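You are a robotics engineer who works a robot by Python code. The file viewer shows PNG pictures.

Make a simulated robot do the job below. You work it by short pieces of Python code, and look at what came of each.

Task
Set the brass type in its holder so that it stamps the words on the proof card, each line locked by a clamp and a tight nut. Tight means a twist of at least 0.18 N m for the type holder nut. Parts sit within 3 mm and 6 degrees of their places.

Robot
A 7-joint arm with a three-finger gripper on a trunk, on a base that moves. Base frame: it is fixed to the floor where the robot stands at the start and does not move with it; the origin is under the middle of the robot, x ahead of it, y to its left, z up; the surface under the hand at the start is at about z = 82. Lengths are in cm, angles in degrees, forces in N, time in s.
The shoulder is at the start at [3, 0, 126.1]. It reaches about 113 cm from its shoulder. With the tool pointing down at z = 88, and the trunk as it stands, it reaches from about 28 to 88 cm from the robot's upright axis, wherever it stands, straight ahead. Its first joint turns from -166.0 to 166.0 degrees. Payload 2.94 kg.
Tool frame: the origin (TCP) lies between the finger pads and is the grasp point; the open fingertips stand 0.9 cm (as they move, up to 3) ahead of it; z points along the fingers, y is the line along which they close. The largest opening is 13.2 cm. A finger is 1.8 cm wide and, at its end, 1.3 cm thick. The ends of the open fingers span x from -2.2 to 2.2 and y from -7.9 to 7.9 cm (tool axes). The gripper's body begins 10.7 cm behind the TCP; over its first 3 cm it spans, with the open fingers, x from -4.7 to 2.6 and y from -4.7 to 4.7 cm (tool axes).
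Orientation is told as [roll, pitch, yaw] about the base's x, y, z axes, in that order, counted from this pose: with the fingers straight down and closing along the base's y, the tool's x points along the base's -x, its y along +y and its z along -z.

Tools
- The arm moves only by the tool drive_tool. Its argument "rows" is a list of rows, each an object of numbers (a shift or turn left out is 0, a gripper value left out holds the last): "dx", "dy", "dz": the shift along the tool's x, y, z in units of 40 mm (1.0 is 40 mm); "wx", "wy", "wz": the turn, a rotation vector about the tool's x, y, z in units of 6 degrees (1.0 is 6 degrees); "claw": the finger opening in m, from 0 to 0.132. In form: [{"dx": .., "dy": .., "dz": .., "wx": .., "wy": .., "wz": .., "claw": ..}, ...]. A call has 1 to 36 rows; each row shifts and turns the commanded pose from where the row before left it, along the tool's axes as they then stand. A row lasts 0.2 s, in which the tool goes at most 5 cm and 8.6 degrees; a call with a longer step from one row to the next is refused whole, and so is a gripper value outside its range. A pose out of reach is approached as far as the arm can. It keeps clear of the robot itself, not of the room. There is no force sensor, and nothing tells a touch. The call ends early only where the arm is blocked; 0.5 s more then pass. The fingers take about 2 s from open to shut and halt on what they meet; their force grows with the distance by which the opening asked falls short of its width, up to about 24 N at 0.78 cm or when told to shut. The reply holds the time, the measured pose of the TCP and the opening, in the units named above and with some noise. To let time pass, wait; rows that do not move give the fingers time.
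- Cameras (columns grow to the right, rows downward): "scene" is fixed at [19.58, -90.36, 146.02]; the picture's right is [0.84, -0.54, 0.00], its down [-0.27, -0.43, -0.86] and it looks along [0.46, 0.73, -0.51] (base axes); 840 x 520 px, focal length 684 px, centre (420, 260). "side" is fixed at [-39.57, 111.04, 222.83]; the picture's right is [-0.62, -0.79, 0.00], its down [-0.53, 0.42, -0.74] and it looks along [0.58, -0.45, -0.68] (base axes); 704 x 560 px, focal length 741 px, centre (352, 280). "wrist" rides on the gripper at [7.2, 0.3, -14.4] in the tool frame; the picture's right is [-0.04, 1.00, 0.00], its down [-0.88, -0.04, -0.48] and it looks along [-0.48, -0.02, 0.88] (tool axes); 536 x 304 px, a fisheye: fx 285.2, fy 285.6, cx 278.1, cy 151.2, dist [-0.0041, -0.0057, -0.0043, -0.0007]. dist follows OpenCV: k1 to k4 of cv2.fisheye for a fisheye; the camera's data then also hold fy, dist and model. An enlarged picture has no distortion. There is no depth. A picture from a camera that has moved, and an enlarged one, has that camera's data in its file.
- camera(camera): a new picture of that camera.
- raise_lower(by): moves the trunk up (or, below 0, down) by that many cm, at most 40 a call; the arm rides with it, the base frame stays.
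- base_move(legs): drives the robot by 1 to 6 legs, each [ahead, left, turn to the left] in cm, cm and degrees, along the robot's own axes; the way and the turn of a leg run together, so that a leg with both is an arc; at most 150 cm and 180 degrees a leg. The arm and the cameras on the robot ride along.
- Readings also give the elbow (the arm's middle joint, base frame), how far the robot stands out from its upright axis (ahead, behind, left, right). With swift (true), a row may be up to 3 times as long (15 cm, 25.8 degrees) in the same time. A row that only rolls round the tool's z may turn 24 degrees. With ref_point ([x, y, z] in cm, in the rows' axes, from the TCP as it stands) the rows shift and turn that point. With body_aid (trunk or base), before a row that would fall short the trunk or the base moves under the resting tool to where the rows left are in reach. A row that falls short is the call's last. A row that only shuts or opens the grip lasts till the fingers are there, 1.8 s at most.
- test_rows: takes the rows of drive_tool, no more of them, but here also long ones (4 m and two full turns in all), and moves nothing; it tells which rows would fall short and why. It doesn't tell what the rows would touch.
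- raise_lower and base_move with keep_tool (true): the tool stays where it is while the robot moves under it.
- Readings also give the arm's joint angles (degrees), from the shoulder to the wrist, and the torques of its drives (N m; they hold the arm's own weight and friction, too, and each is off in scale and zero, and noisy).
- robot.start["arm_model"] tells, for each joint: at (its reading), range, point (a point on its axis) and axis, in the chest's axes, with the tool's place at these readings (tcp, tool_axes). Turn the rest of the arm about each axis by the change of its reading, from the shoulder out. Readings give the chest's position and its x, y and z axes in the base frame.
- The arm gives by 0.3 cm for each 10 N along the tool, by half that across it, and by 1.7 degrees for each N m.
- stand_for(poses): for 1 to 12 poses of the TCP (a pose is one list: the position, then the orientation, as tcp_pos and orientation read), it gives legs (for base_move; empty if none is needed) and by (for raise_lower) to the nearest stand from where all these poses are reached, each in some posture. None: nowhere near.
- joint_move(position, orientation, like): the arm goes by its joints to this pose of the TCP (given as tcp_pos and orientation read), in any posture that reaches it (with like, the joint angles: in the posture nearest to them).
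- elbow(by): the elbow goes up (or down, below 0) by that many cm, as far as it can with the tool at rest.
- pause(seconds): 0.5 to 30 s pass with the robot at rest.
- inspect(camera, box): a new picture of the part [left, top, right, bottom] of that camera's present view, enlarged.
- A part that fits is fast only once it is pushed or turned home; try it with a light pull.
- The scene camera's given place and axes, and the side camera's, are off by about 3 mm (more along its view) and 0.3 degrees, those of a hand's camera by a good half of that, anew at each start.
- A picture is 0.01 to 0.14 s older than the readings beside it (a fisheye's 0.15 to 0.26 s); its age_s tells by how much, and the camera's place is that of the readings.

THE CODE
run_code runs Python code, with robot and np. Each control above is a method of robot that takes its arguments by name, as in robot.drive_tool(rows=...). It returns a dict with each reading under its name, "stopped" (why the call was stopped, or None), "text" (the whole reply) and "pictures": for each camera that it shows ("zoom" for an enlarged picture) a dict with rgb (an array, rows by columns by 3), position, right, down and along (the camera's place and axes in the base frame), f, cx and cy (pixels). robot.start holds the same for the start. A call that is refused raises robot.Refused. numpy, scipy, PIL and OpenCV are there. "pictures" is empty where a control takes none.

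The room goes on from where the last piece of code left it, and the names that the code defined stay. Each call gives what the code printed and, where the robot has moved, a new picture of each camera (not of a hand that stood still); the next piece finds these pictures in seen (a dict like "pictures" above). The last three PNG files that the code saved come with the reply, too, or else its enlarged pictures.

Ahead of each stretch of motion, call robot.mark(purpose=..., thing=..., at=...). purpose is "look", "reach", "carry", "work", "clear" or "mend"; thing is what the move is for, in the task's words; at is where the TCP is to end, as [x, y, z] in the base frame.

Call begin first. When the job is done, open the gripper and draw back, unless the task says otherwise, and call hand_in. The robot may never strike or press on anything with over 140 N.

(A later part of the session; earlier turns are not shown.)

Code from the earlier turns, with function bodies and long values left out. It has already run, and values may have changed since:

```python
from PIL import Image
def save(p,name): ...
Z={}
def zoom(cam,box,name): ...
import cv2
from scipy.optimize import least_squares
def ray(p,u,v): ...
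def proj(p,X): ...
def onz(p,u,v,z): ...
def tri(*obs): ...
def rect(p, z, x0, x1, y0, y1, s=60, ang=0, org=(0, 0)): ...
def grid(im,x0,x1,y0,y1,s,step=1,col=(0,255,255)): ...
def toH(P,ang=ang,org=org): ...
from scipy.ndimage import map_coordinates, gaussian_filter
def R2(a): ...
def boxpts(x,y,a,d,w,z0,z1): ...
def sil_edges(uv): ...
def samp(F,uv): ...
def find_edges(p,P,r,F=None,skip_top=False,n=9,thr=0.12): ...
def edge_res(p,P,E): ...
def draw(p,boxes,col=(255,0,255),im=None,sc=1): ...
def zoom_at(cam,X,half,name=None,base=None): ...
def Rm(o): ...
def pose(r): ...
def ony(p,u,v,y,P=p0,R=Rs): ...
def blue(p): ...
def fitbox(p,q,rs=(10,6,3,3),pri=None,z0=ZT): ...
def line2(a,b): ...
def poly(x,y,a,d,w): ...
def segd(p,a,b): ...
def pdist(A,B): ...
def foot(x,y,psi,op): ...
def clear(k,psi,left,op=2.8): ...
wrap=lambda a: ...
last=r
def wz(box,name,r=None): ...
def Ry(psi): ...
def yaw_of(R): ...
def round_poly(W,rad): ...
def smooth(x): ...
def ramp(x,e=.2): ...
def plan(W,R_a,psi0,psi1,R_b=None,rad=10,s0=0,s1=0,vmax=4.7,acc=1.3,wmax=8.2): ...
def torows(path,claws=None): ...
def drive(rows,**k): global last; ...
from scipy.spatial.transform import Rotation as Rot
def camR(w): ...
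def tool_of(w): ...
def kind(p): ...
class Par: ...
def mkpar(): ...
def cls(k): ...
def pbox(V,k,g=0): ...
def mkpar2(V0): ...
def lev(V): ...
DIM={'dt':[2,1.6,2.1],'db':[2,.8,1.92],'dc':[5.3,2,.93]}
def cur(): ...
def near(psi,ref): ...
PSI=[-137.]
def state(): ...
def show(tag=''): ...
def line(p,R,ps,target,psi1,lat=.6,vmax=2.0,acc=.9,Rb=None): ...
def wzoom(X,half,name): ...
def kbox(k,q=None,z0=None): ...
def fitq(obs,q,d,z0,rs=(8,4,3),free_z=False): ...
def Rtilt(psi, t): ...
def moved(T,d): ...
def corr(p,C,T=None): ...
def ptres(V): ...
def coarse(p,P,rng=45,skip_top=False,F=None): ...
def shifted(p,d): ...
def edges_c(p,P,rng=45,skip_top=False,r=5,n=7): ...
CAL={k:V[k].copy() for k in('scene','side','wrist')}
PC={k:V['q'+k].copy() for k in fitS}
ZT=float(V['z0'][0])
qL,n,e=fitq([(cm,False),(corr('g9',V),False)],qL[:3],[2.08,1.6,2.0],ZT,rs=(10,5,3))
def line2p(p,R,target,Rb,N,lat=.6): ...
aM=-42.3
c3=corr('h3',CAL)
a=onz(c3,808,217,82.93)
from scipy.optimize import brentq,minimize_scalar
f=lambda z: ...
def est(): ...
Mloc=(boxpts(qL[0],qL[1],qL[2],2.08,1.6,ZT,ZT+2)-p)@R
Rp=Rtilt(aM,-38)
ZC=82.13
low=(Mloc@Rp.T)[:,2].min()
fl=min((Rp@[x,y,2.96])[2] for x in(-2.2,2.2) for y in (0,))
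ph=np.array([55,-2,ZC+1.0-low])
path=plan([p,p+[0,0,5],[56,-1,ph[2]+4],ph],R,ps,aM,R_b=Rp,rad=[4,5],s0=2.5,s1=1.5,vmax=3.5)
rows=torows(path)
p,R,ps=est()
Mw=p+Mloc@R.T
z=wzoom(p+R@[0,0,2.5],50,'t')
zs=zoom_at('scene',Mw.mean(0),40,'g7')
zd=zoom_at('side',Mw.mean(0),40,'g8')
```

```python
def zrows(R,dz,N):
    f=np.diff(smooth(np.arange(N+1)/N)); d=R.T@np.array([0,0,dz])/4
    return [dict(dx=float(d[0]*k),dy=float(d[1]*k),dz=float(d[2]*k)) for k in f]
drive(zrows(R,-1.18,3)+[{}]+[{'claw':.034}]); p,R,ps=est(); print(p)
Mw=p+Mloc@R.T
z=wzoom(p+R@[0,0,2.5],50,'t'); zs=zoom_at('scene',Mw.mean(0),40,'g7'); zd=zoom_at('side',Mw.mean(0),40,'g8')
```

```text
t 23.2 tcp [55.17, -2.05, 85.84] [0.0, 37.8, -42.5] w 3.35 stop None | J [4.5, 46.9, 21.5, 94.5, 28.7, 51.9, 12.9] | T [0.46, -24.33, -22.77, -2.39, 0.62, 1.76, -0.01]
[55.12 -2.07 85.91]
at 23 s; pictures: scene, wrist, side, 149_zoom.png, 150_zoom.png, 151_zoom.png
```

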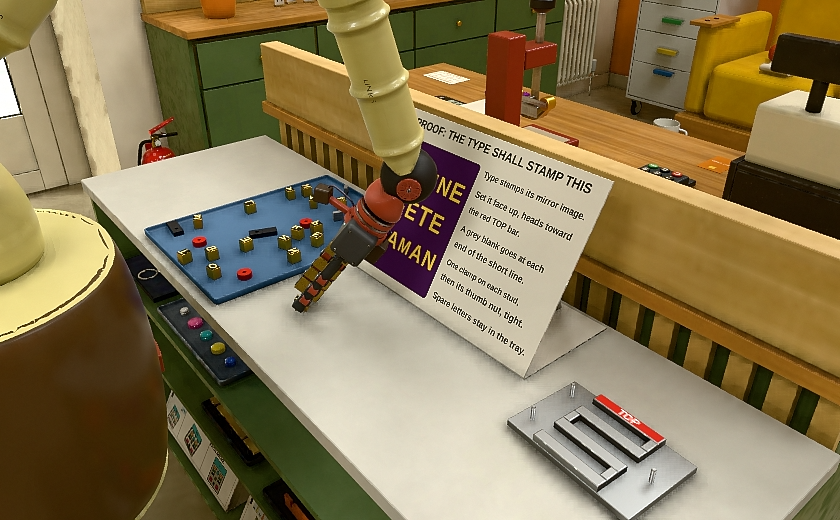

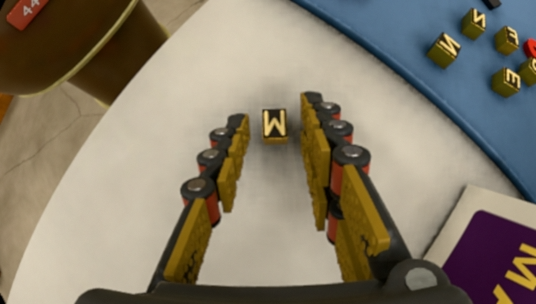

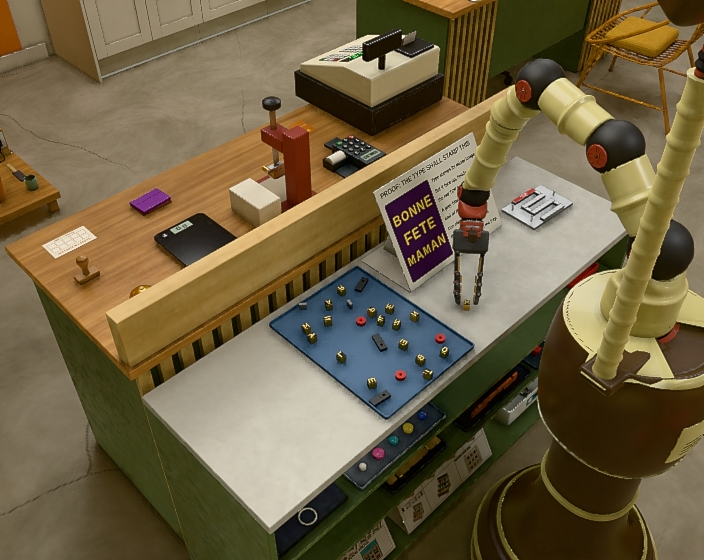

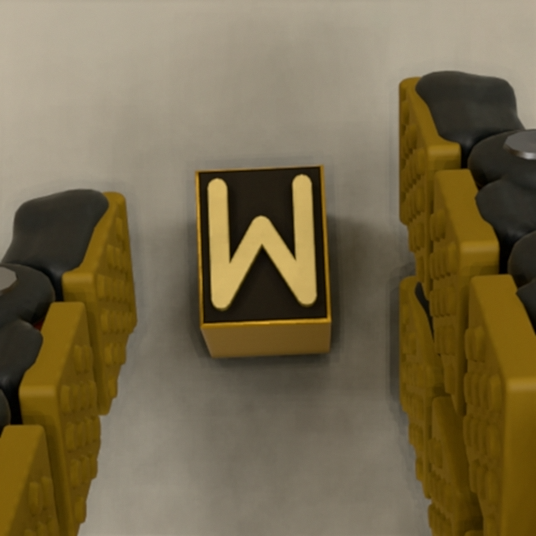

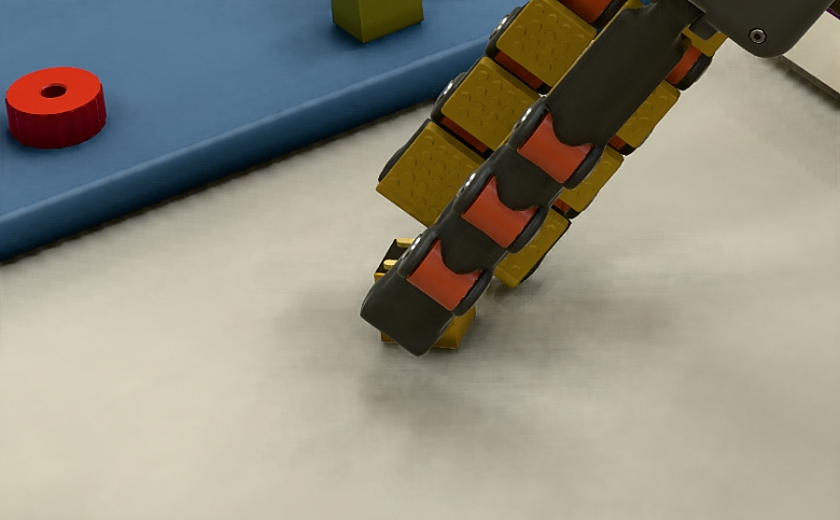

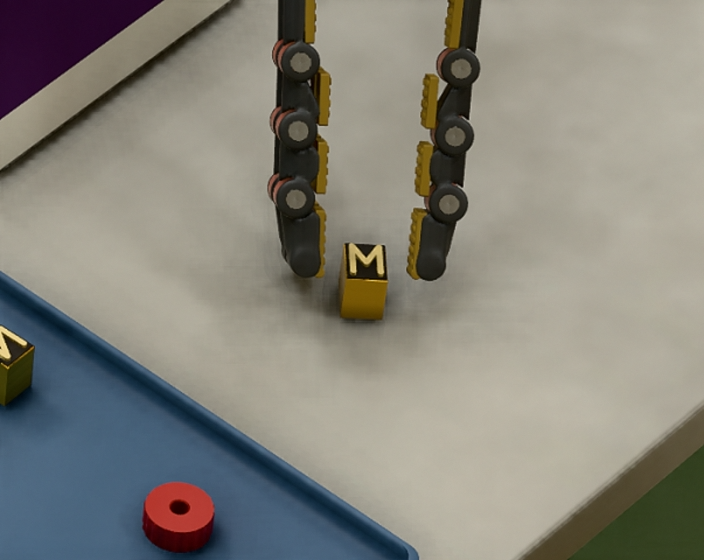

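```python
ZC=82.06
cw=corr(z,CAL,(p,R)); Q=np.array([onz(cw,*uv,ZC+2.08) for uv in((196,172),(323,166),(331,320),(203,324))]); print(Q,np.linalg.norm(Q[1]-Q[0]),np.linalg.norm(Q[2]-Q[1]))
e=(Q[2]+Q[3]-Q[0]-Q[1])[:2]; PC['M1']=np.r_[Q.mean(0)[:2],np.degrees(np.arctan2(e[1],e[0]))]; print(PC['M1'], onz(corr('g8',CAL),365,261,ZC+2.08))
q=PC['M1']; psi=near(q[2]-90,-130); ph=np.array([q[0],q[1],ZC+2.3+2.96+1.3])
path=plan([p,p+[0,0,4.2],ph+[0,0,1.5],ph],R,ps,psi,rad=[2,1.5],s0=2.2,s1=.3,wmax=8); rows=torows(path,{6:3.8}); print(len(rows))
for P,Rr,_ in path: print(P,round(yaw_of(Rr)),min((P+Rr@[x,y,2.96])[2] for x in(-2.2,2.2) for y in(-3,3)).round(1))
```

```text
[[52.52 -0.8  84.14]
 [53.57  0.37 84.14]
 [55.01 -0.92 84.14]
 [53.96 -2.06 84.14]] 1.5670642007683295 1.9382176687974193
[ 53.76  -0.85 -41.48] [53.8  -0.79 84.14]
19
[55.12 -2.07 85.91] -42 82.2
[55.12 -2.07 86.55] -42 82.9
[55.12 -2.07 88.01] -42 84.3
[55.11 -2.07 88.54] -47 84.9
[55.09 -2.05 88.78] -52 85.1
[55.07 -2.03 89.01] -58 85.3
[55.04 -2.   89.23] -64 85.6
[54.99 -1.96 89.46] -69 85.8
[54.93 -1.9  89.67] -75 86.1
[54.83 -1.82 89.86] -80 86.3
[54.71 -1.7  90.01] -86 86.5
[54.55 -1.56 90.1 ] -91 86.6
[54.38 -1.41 90.11] -97 86.7
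[54.21 -1.26 90.08] -102 86.7
[54.05 -1.11 90.01] -108 86.7
[53.91 -0.99 89.87] -114 86.6
[53.82 -0.91 89.67] -119 86.5
[53.78 -0.86 89.45] -125 86.4
[53.76 -0.85 89.14] -130 86.2
[53.76 -0.85 88.62] -131 85.7
at 23 s; pictures: none, as the robot has not moved
```

```python
path=plan([p,p+[0,0,4.8],ph+[0,0,2],ph],R,ps,psi,rad=[2,1.5],s0=2.8,s1=.3,wmax=8.3); rows=torows(path,{6:3.8})
robot.mark(purpose='mend',thing='brass type M',at=[q[0],q[1],86.3])
drive(rows); p,R,ps=est(); print(p,ph,ps,np.degrees(R[:2,2]))
z=wzoom(np.array([q[0],q[1],83.2]),50,'t'); cw=corr(z,CAL,(p,R))
Image.fromarray(draw(cw,[kbox('M1',z0=ZC)],sc=2)).save('a.png')
```

```text
t 27.9 tcp [53.56, -0.83, 88.6] [-0.1, 0.1, -131.5] w 3.77 stop None | J [-10.7, 47.0, -8.8, 135.9, 2.4, 5.6, 139.7] | T [1.03, -21.44, -16.82, -2.4, 0.13, -0.41, 0.09]
[53.57 -0.91 88.59] [53.76 -0.85 88.62] -131.44443375008365 [0.04 0.16]
at 28 s; pictures: scene, wrist, side, a.png
```

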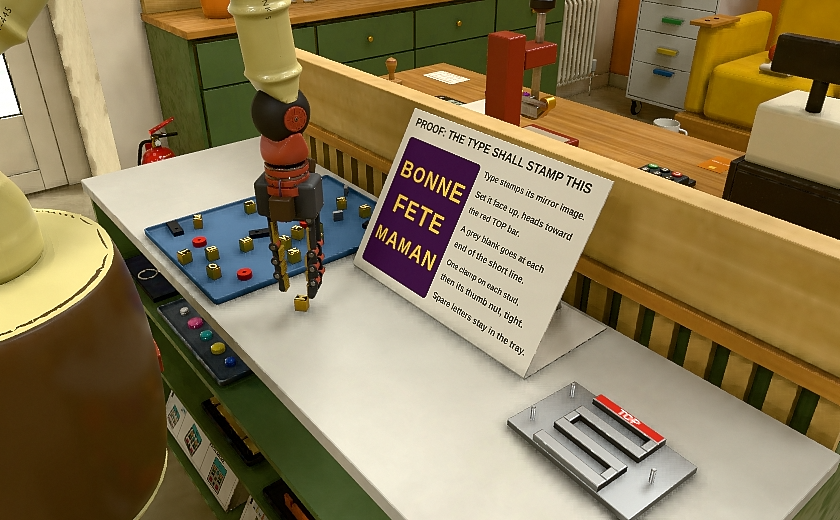

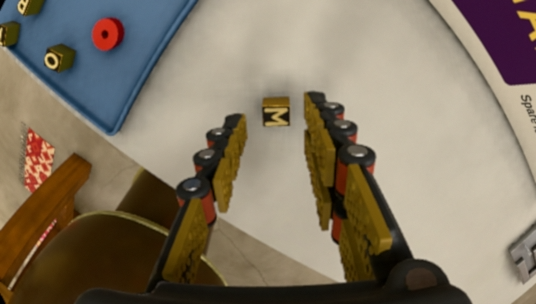

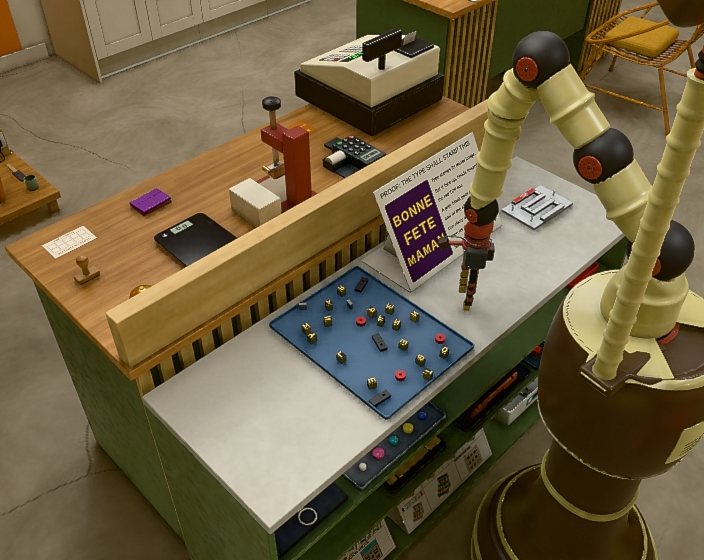

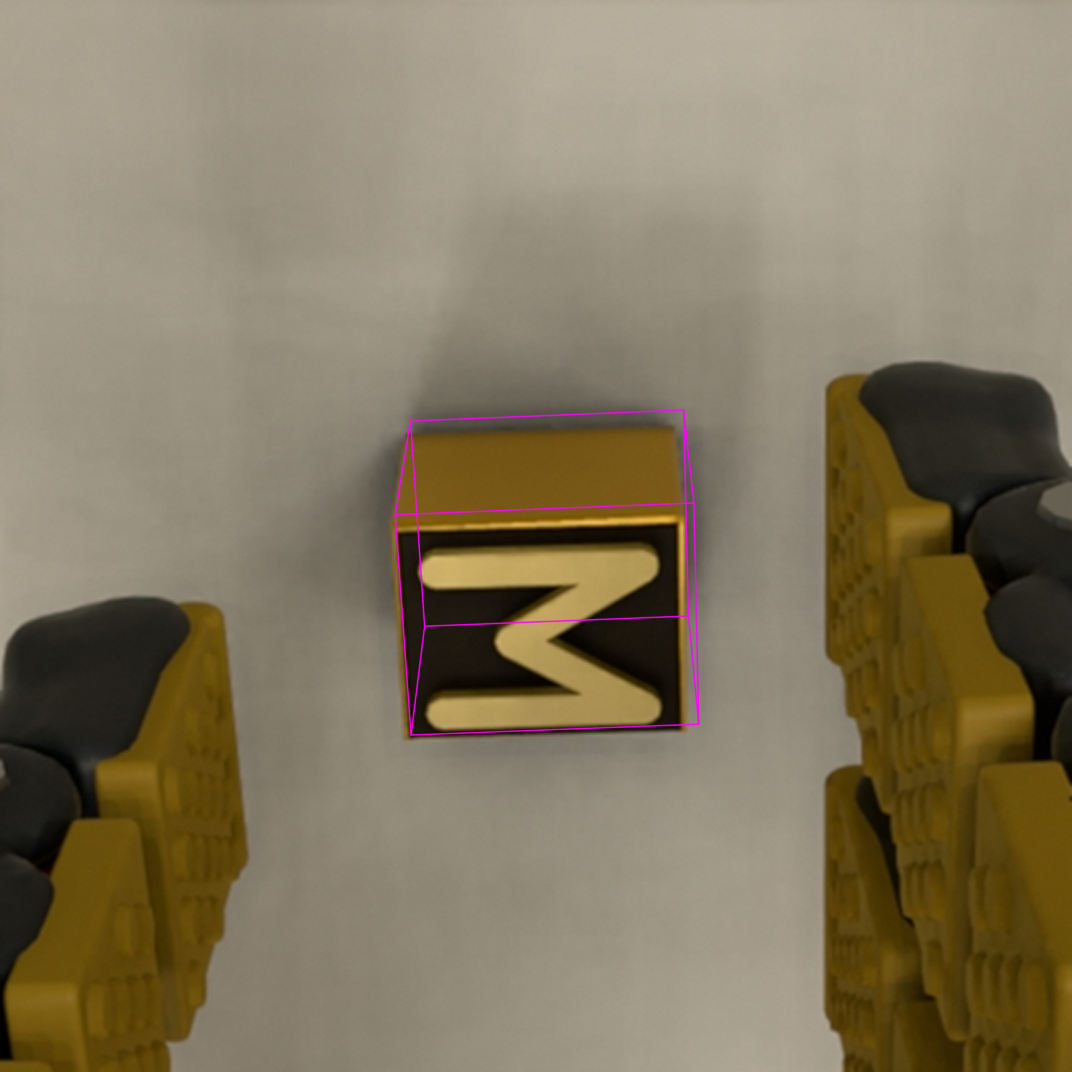

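```python
def useB(p): p['_bl']=gaussian_filter(np.asarray(p['rgb']).astype(float)[...,2]/100,.8); return p
def fit_piece(cw,q,d,z0,rng=30,zsig=.002,skip_top=False):
    """x,y,yaw(,dz) of a box from its outline in one picture"""
    f=lambda q: boxpts(q[0],q[1],q[2],d[0],d[1],z0+q[3],z0+q[3]+d[2]); q=np.r_[q[:3],0.]
    for it in range(3):
        E=edges_c(cw,f(q),rng,skip_top,r=6,n=11) if it==0 else find_edges(cw,f(q),3,skip_top=skip_top,n=11,thr=.035)
        rob=lambda r: r/(1+(r/(2.0 if it==0 else .8))**2)**.35
        s=least_squares(lambda q:np.r_[rob(edge_res(cw,f(q),E)-.3),q[3]/zsig],q); q=s.x
    r=edge_res(cw,f(q),E)-.3
    return q,len(E),round(float(np.median(np.abs(r))),2)
DIM['dt']=[1.98,1.59,2.06]
useB(cw); qf,n,e=fit_piece(cw,PC['M1'],DIM['dt'],ZC); print(qf,n,e,fit_piece(cw,PC['M1'],DIM['dt'],ZC,zsig=5))
GZ=1.28   # fingertips above the type's foot
tgt=np.array([qf[0],qf[1],ZC+GZ+2.96]); Rg=Ry(near(qf[2]-90,ps))
drive(torows(line2p(p,R,tgt,Rg,5))); p,R,ps=est(); print(p,tgt,ps)
z=wzoom(p+R@[0,0,3],50,'t'); cw=useB(corr(z,CAL,(p,R))); qf,n,e=fit_piece(cw,qf,DIM['dt'],ZC); print(qf,n,e,'in tool',R.T@(np.array([qf[0],qf[1],ZC])-p))
Image.fromarray(draw(cw,[kbox('M1',qf,ZC)],sc=1)).save('a.png')
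```

```text
[ 53.67  -0.89 -42.67  -0.  ] 55 0.69 (array([ 53.58,  -0.96, -42.54,  -0.35]), 66, 0.26)
t 29.2 tcp [53.79, -0.81, 86.31] [-0.2, -0.2, -132.7] w 3.77 stop None | J [-10.9, 49.8, -7.7, 134.1, 1.6, 3.7, 142.1] | T [0.14, -21.73, -16.64, -0.93, 0.04, -0.33, 0.14]
[53.77 -0.82 86.33] [53.67 -0.89 86.3 ] -132.72577105808423
[ 53.9   -0.83 -42.86  -0.  ] 59 0.43 in tool [0.09 0.11 4.27]
at 29 s; pictures: scene, wrist, side, a.png
```

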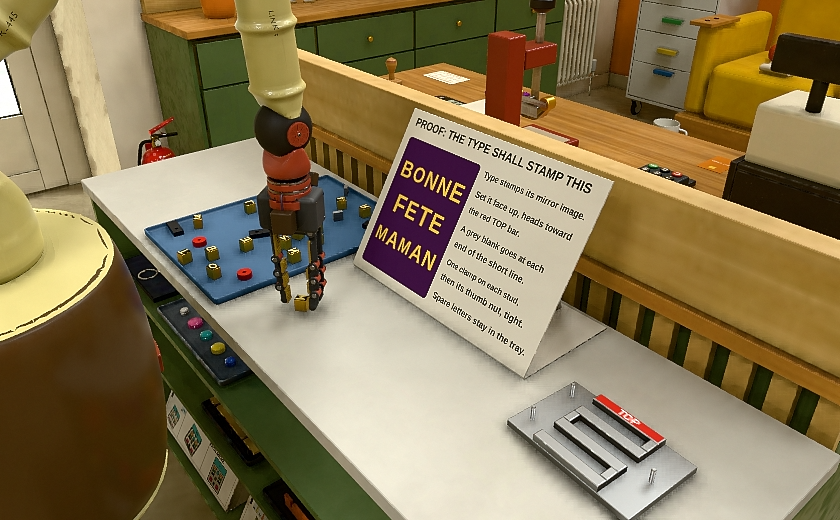

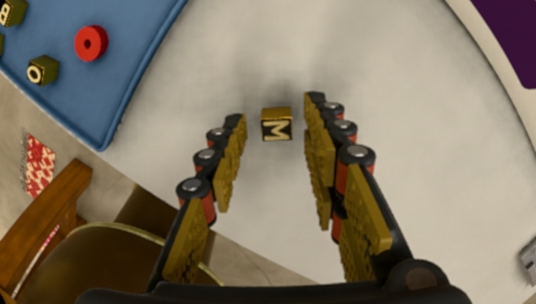

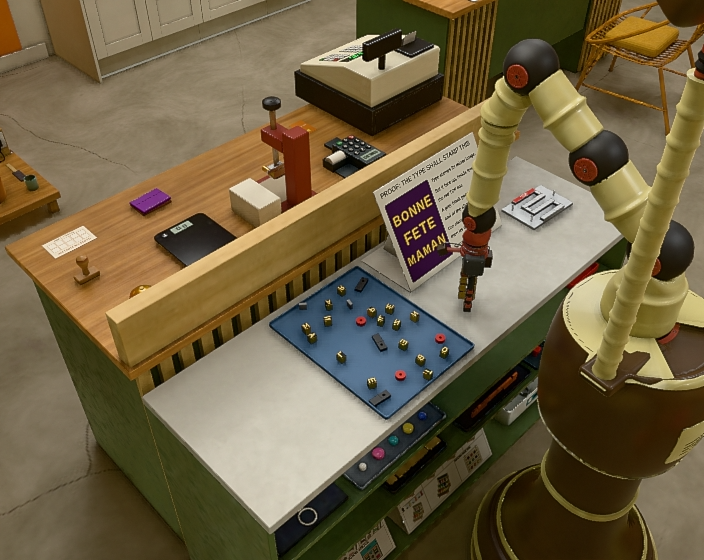

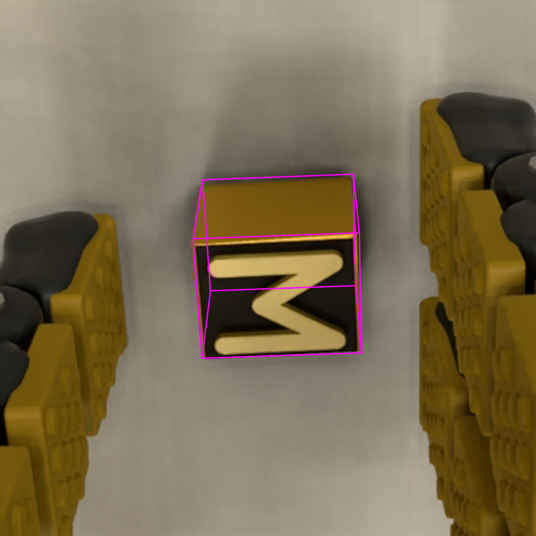

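```python
HP=np.array([72.03,-49.68,3.66,82.93])   # holder: x,y,yaw,plate top
def H2W(h,HP_=None):
    HP_=HP if HP_ is None else HP_; h=np.atleast_2d(np.array(h,float)); o=np.c_[h[:,:2]@R2(HP_[2]).T+HP_[:2],h[:,2]+HP_[3]]; return o if len(o)>1 else o[0]
def W2H(w,HP_=None):
    HP_=HP if HP_ is None else HP_; w=np.array(w,float); return np.r_[R2(-HP_[2])@(w[:2]-HP_[:2]),w[2]-HP_[3]]
drive([{'claw':.0165}]); p,R,ps=est()
z=wzoom(p+R@[0,0,3],50,'t'); save(z,'a.png')
assert 1.8<last['gripper_width']<2.1
psi=HP[2]-90; ph=H2W([-3.68,-3.05,2.0+4.27])
path=plan([p,p+[0,0,6],ph+[0,0,3.5],ph],R,ps,psi,rad=[6,6],s0=2,s1=2); rows=torows(path); print(len(rows))
robot.mark(purpose='carry',thing='brass type M',at=[float(v) for v in H2W([-3.68,-3.25,4.27])])
drive(rows); p,R,ps=est(); print(p,ph,ps,np.degrees(R[:2,2]))
z=wzoom(p+R@[0,0,4.5],80,'h4'); save(z,'b.png'); zs=zoom_at('scene',H2W([-1,-1,1]),48,'h5'); save(zs,'c.png')
```

```text
t 30.8 tcp [53.81, -0.8, 86.36] [-0.2, -0.3, -132.7] w 2.0 stop None | J [-10.9, 49.8, -7.7, 134.0, 0.5, 3.9, 143.1] | T [2.22, -20.65, -15.13, -0.75, -0.2, -0.1, 0.17]
18
t 35.5 tcp [68.42, -53.02, 89.0] [0.2, 0.2, -86.2] w 2.0 stop None | J [38.1, 65.5, -11.4, 85.5, 0.3, 40.1, 47.9] | T [0.97, -32.02, -29.69, -7.19, 0.31, -0.37, 0.1]
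[ 68.39 -52.93  89.01] [ 68.55 -52.96  89.2 ] -86.16314011247218 [0.16 0.2 ]
at 36 s; pictures: scene, wrist, side, a.png, b.png, c.png
```

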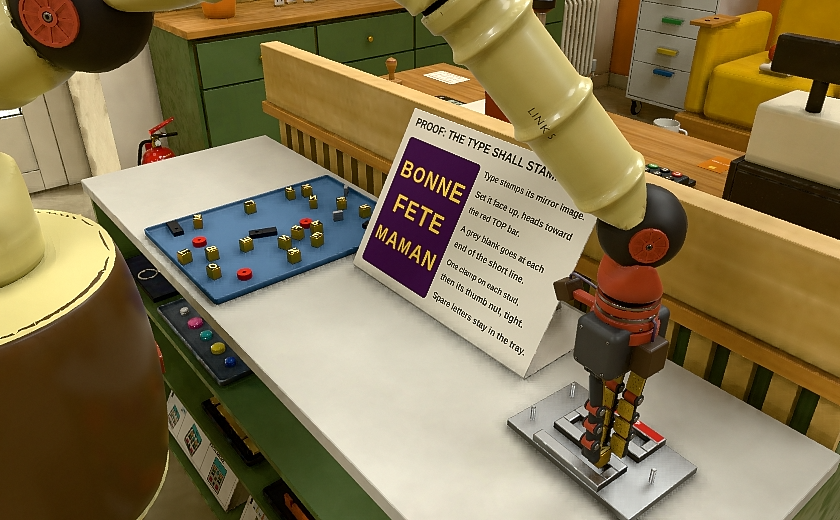

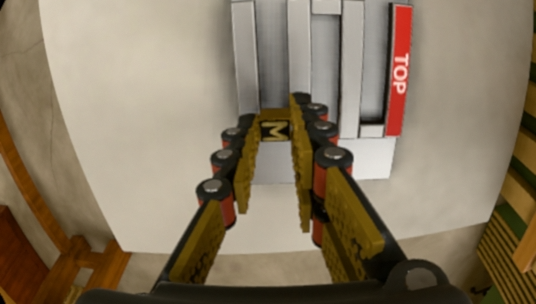

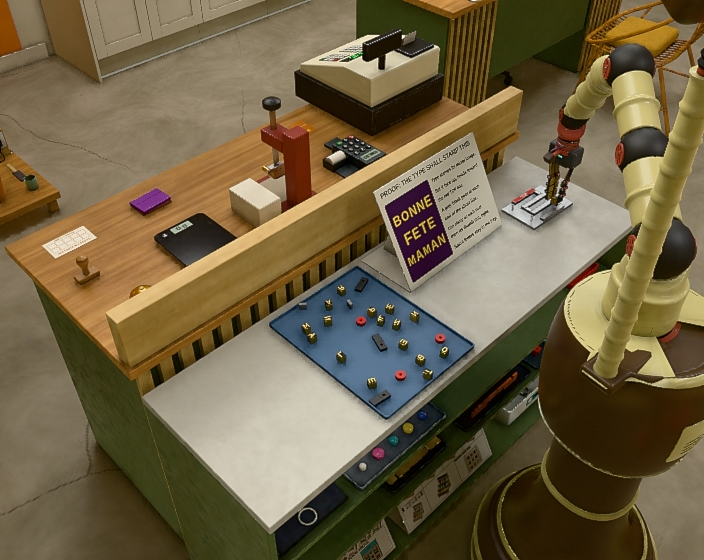

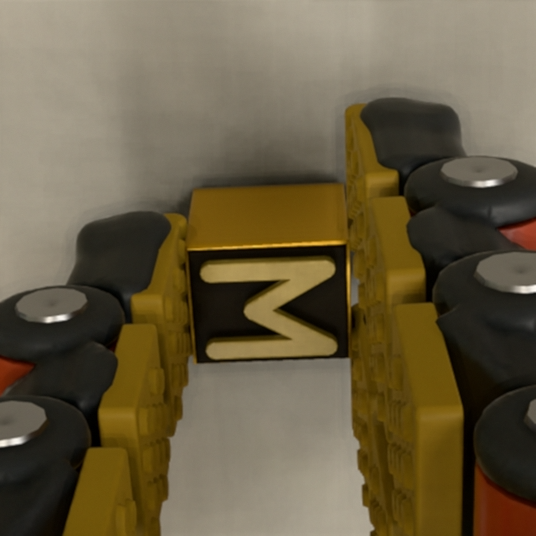

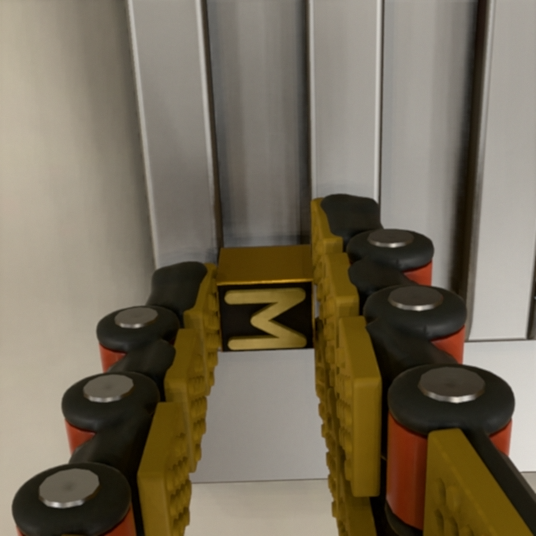

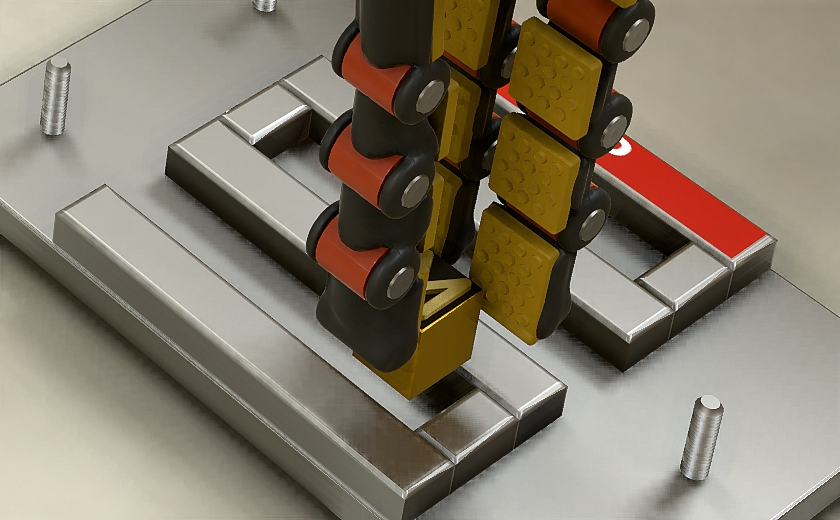

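```python
HD=dict(pitch=3.68,ch=2.08,L=5.18,end=4.05,h=.92,stud=7.88)
def hboxes(HP_=None,D=None):
    D=D or HD; B=[]
    def bx(x0,x1,y0,y1): return H2W(boxpts((x0+x1)/2,(y0+y1)/2,0,x1-x0,y1-y0,0,D['h']),HP_)
    rw=D['pitch']-D['ch']
    for i in(-1.5,-.5,.5,1.5): B.append(bx(i*D['pitch']-rw/2,i*D['pitch']+rw/2,-D['L'],D['L']))
    for i,sg in((1,-1),(0,1),(-1,-1)): B.append(bx(i*D['pitch']-D['ch']/2,i*D['pitch']+D['ch']/2,*sorted((sg*D['end'],sg*D['L']))))
    return B
def held(p,R,loc,d=None):
    d=d or DIM['dt']; return p+boxpts(loc[0],loc[1],0,d[1],d[0],loc[2],loc[2]-d[2])@R.T
z1=wz([300,0,430,190],'h6'); z1['tool']=Z['W']['tool']; z2=wz([220,0,330,110],'h7'); z2['tool']=Z['W']['tool']
loc=np.array([.09,0,4.27]); B=hboxes()+[held(p,R,loc)]
Image.fromarray(np.hstack([draw(corr(z2,CAL,(p,R)),B,sc=2),draw(corr(z1,CAL,(p,R)),B,sc=2)])).save('a.png')
Image.fromarray(draw(corr('h5',CAL),B,sc=2)).save('b.png')
Image.fromarray(draw(corr('h4',CAL,(p,R)),B,sc=2)).save('c.png')
```

```text
at 36 s; pictures: h7.png, b.png, c.png
```

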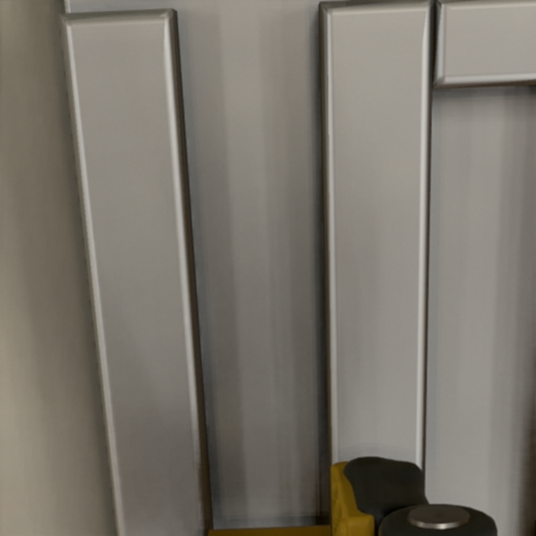

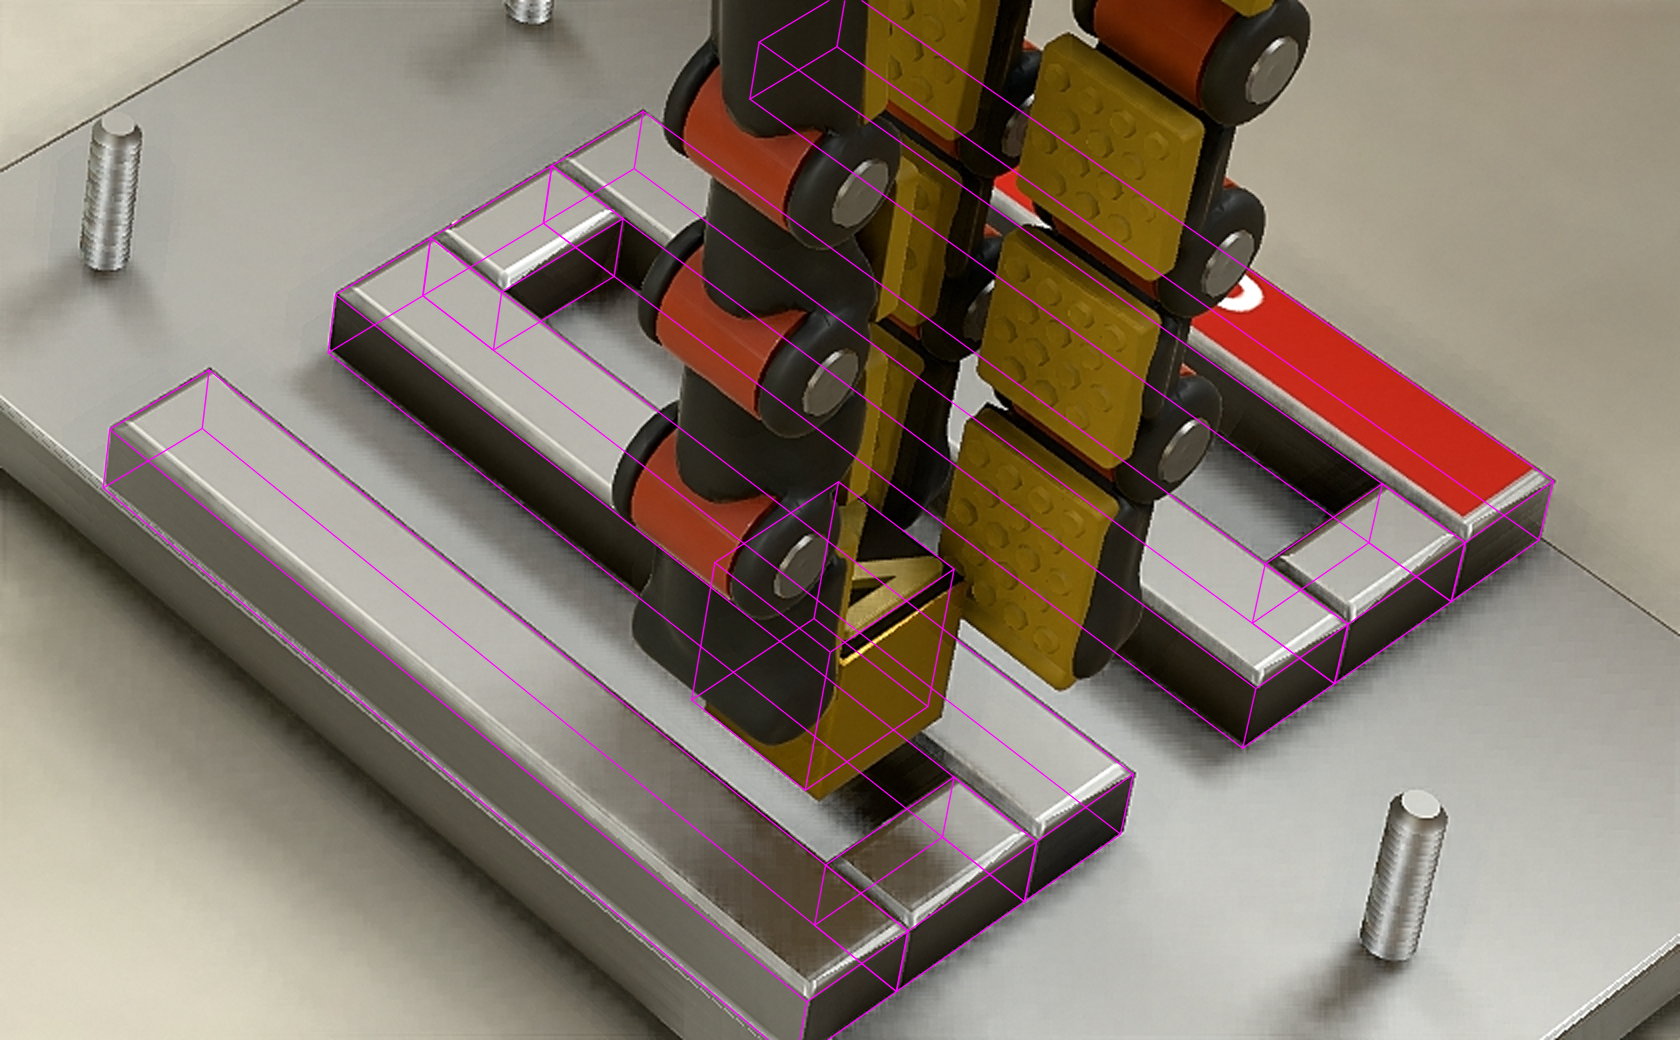

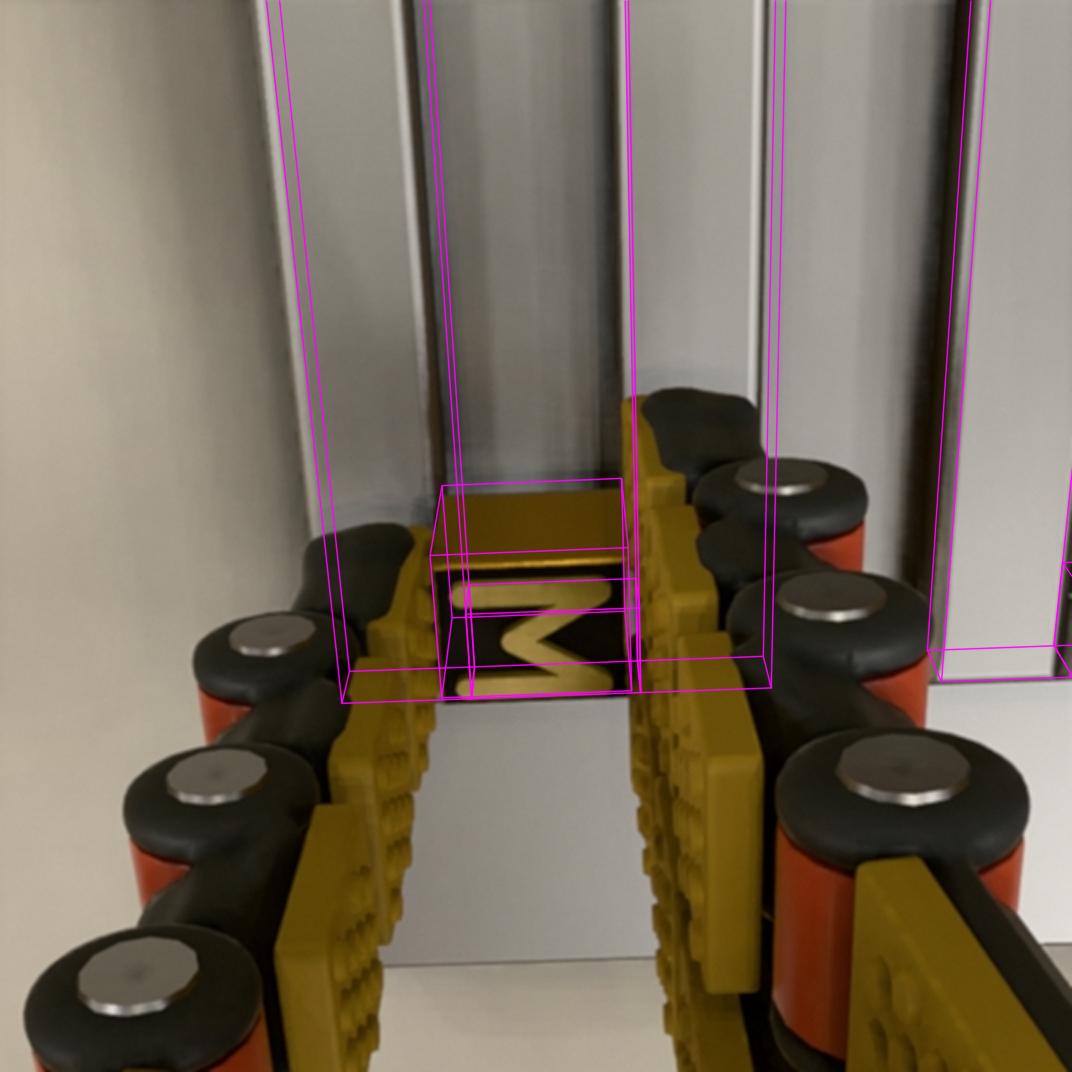

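```python
def lum(p):
    if '_lum' not in p: p['_lum']=gaussian_filter(np.asarray(p['rgb']).astype(float).mean(2)/100,.8)
    return p['_lum']
def finger_boxes(p,R,op,g=.12):
    B=[]
    for x,sy in((0,-1),(1.3,1),(-1.3,1)):
        B.append(p+boxpts(x,sy*(op/2+.68),0,1.8+2*g,1.36+2*g,2.96+g,.9)@R.T)
        B.append(p+boxpts(x,sy*(op/2+1.15),0,2.2+2*g,2.3+2*g,1.2,-7)@R.T)
        B.append(p+boxpts(x,sy*(op/2+1.9),0,2.2+2*g,3.6+2*g,-5,-11)@R.T)
    return B
def occ_mask(c,boxes,grow=3):
    m=np.zeros(c['rgb'].shape[:2],np.uint8)
    for P in boxes:
        if ((P-c['position'])@c['along']).min()<.5: continue
        cv2.fillConvexPoly(m,cv2.convexHull(np.clip(proj(c,P),-3000,3000).astype(np.int32)),1)
    return cv2.dilate(m,np.ones((2*grow+1,)*2,np.uint8)) if grow else m
def free(m,uv):
    u,v=int(uv[0]),int(uv[1]); return 4<=u<m.shape[1]-4 and 4<=v<m.shape[0]-4 and not m[v,u]
INS=.09; ZR=.97
def rail_samples():
    D=HD; rw=D['pitch']-D['ch']; S=[]
    for i in(-1.5,-.5,.5,1.5):
        cx=i*D['pitch']
        for sg in(-1,1):
            if not(i==1.5 and sg==1):
                for y in np.arange(-3.8,3.9,.4): S.append(([cx+sg*(rw/2-INS),y,ZR],[sg,0,0]))
            for x in(-.45,-.15,.15,.45):
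                if i<1.5: S.append(([cx+x,sg*(D['L']-INS),ZR],[0,sg,0]))
    for i,sg in((1,-1),(0,1),(-1,-1)):
        for x in(-.6,-.3,0,.3,.6): S.append(([i*D['pitch']+x,sg*(D['end']+INS),ZR],[0,-sg,0])); S.append(([i*D['pitch']+x,sg*(D['L']-INS),ZR],[0,sg,0]))
    X=H2W([s[0] for s in S]); N=H2W([np.add(s[0],np.multiply(s[1],.1)) for s in S]); Tn=H2W([np.add(s[0],[.1*s[1][1],-.1*s[1][0],0]) for s in S]); return X,N,Tn
def rail_edges(c,mask,rcm):
    X,N,Tn=rail_samples(); uv=proj(c,X); n0=proj(c,N)-uv; t=proj(c,Tn)-uv; F=lum(c); out=[]
    for k in range(len(X)):
        nn=np.array([t[k,1],-t[k,0]]); nn/=np.linalg.norm(nn); sc=nn@n0[k]/.1; nn*=np.sign(sc); sc=abs(sc); r=rcm*sc
        if not(free(mask,uv[k]) and free(mask,uv[k]+nn*r) and free(mask,uv[k]-nn*r)): continue
        s=np.arange(-r,r,.25); pts=uv[k]+s[:,None]*nn; h=.035*sc
        g=samp(F,pts-nn*h)-samp(F,pts+nn*h); j=g.argmax()
        if g[j]>.12 and 0<j<len(s)-1: out.append((X[k],pts[j],nn,sc))
    return [np.array(a) for a in zip(*out)] if out else None
def pbody(p,R,loc,d,ch=.13): return p+boxpts(loc[0],loc[1],0,d[1],d[0],loc[2]-ch,loc[2]-d[2])@R.T
PLACED={}
def placed_boxes(): return [H2W(boxpts(v[0],v[1],0,v[2][0],v[2][1],0,v[2][2]+.2)) for v in PLACED.values()]
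def shots(X):
    """close pictures of the holder from where the hand stands"""
    S={}; t=Z['W']['tool']
    for n,b in(('m',[215,0,345,130]),('l',[105,0,245,170]),('r',[310,0,450,170]),('c',[228,72,322,166])):
        z=robot.inspect(camera='wrist',box=b)['pictures']['zoom']; z['tool']=t; useB(z); lum(z); S[n]=z
    S['sc']=useB(zoom_at('scene',X,43)); S['sd']=useB(zoom_at('side',X,46)); return S
def locate(S,p,R,loc,d,op,lsig=(.15,.02,.08),ch=.13,use=('c','sc','sd'),verbose=True):
    loc=np.array(loc,float); x=np.r_[np.zeros(6),loc]; sig=np.r_[[.12]*3,[.1]*3,lsig]; x0=x.copy()
    cam=lambda n,x: corr(S[n],CAL,moved((p,R),x[:6]))
    for it,(rc,rp) in enumerate(((.35,12),(.18,6),(.1,4))):
        T=moved((p,R),x[:6]); occ=finger_boxes(*T,op); hb=[pbody(*T,x[6:],d,0)] if d is not None else []
        RE={n:rail_edges(cam(n,x),occ_mask(cam(n,x),occ+hb+placed_boxes()),rc) for n in'mlr'}; RE={n:v for n,v in RE.items() if v}
        PE={}
        for n in (use if d is not None else ()):
            c=cam(n,x); P=pbody(*T,x[6:],d,ch); cen=P.mean(0); dist=np.linalg.norm(cen-c['position'])
            near_=[b for b in finger_boxes(*T,op,.05)+placed_boxes() if np.linalg.norm(b.mean(0)-c['position'])<dist+.3 or n=='c']
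            m=occ_mask(c,near_,2); E=find_edges(c,P,rp*(1.5 if n=='c' else 1 if n=='sc' else .6),n=9,thr=.1,skip_top=(n!='c')); PE[n]=[e for e in E if free(m,e[2])]
        k=[3,1.5,.8][it]; rob=lambda r: r/(1+(r/k)**2)**.4
        def parts(x):
            T=moved((p,R),x[:6]); o={}
            for n,(X,Q,N,sc) in RE.items(): o[n]=((Q-proj(cam(n,x),X))*N).sum(1)/sc/.025
            for n,E in PE.items(): o['p'+n]=(edge_res(cam(n,x),pbody(*T,x[6:],d,ch),E)-.3)/(1.2 if n=='c' else .9)
            return o
        x=least_squares(lambda x:np.concatenate([rob(v)*(.5 if n in 'mlr' else .8) for n,v in parts(x).items()]+[(x-x0)/sig]),x).x
    T=moved((p,R),x[:6])
    if verbose: print('hand corr',x[:6],'loc',x[6:],{n:(len(v),round(float(np.median(np.abs(v))),1)) for n,v in parts(x).items() if len(v)})
    return T,x[6:]
def sheet(S,T,B,name='a.png'):
    a=draw(corr(S['m'],CAL,T),B);b=draw(corr(S['c'],CAL,T),B);c=draw(corr(S['sc'],CAL),B)[:,152:688];d=draw(corr(S['sd'],CAL),B)[146:414,218:486]
    Image.fromarray(np.vstack([np.hstack([a,b]),np.hstack([c,cv2.resize(d,(536,536),interpolation=cv2.INTER_CUBIC)[8:528]])])).save(name)
S=shots(p+R@[0,0,4]); T,loc=locate(S,p,R,[.03,0,4.27],DIM['dt'],2.0)
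print('type foot in holder',W2H(T[0]+T[1]@loc),'yaw',yaw_of(T[1])+90-HP[2],'tilt',np.degrees(T[1][:2,2]))
sheet(S,T,hboxes()+[pbody(*T,loc,DIM['dt'])])
```

```text
hand corr [ 0.17  0.03 -0.07  0.01 -0.06 -0.02] loc [-0.03 -0.02  4.41] {'m': (84, 1.4), 'l': (26, 0.9), 'r': (90, 1.0), 'pc': (21, 1.9), 'psc': (17, 0.4), 'psd': (6, 0.3)}
type foot in holder [-3.67 -3.01  1.6 ] yaw 0.15638629327709097 tilt [0.22 0.21]
at 36 s; pictures: a.png
```

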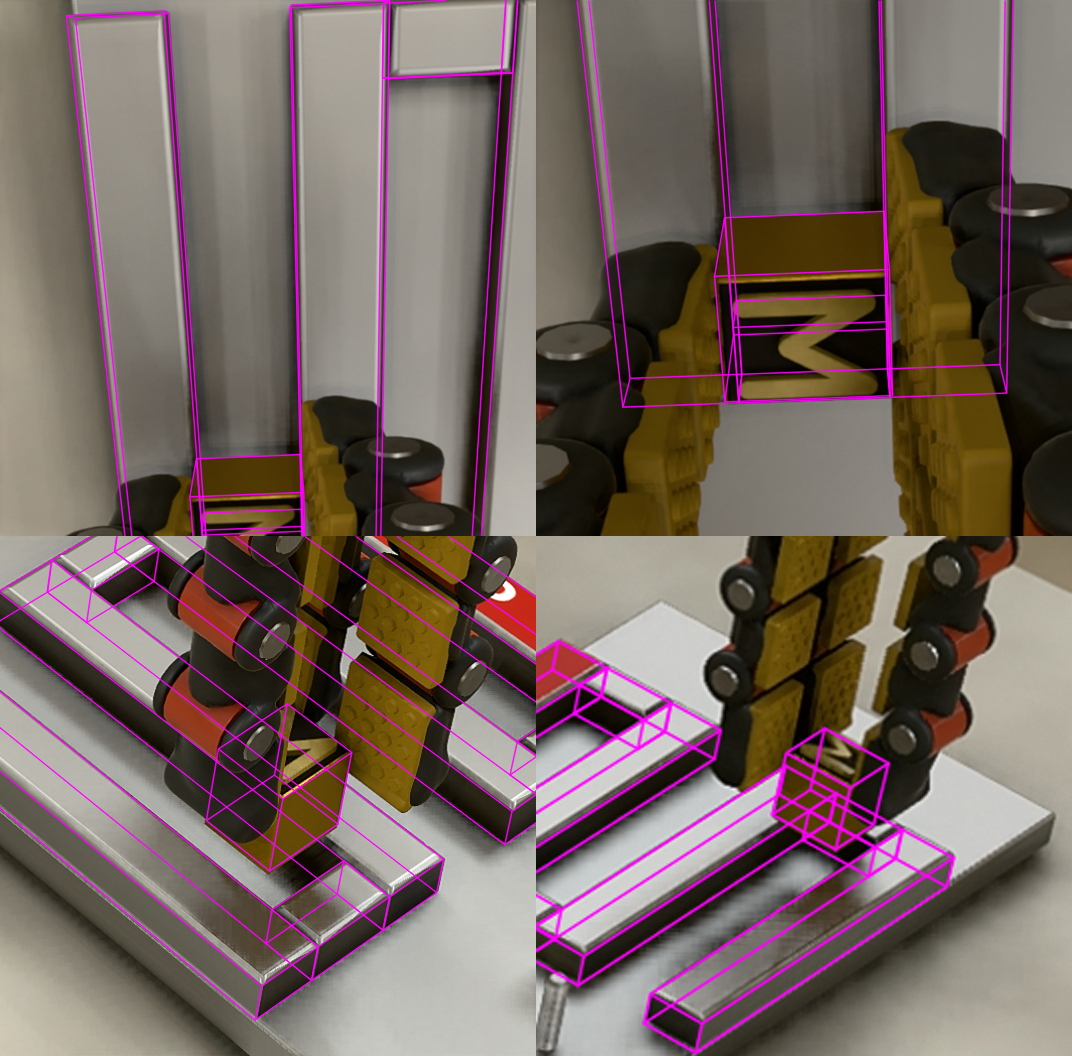

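```python
def wrows(R,d,N,prof=None):
    f=np.diff(smooth(np.arange(N+1)/N)) if prof is None else prof; d=R.T@np.array(d,float)/4
    return [dict(dx=float(d[0]*k),dy=float(d[1]*k),dz=float(d[2]*k)) for k in f]
def hv(d): return np.r_[R2(HP[2])@np.array(d[:2],float),d[2]]
f0=W2H(T[0]+T[1]@loc)
rows=wrows(R,hv([-3.68-f0[0],0,-(f0[2]-.04)]),5)+wrows(R,hv([0,-3.25-f0[1]-.15,0]),2)
drive(rows); p,R,ps=est()
S=shots(p+R@[0,0,4]); T,loc2=locate(S,p,R,loc,DIM['dt'],2.0,lsig=(.05,.02,.03),ch=1.0,use=('c',))
print('type foot in holder',W2H(T[0]+T[1]@loc2),'yaw',yaw_of(T[1])+90-HP[2],'tilt',np.degrees(T[1][:2,2]))
sheet(S,T,hboxes()+[pbody(*T,loc2,DIM['dt'])]); save(S['sc'],'b.png')
```

```text
t 37.4 tcp [68.58, -53.24, 87.48] [-0.1, 0.3, -86.3] w 2.0 stop None | J [38.2, 67.2, -11.0, 83.6, 0.3, 40.0, 47.8] | T [1.28, -31.43, -28.78, -8.27, -0.06, -1.12, 0.11]
hand corr [ 0.06  0.17  0.01  0.   -0.02  0.01] loc [-0.06 -0.02  4.41] {'m': (72, 1.5), 'l': (31, 1.6), 'r': (85, 1.0), 'pc': (9, 0.2)}
type foot in holder [-3.64 -3.2   0.19] yaw 0.1072789540172856 tilt [-0.08  0.27]
at 37 s; pictures: scene, wrist, side, a.png, b.png
```

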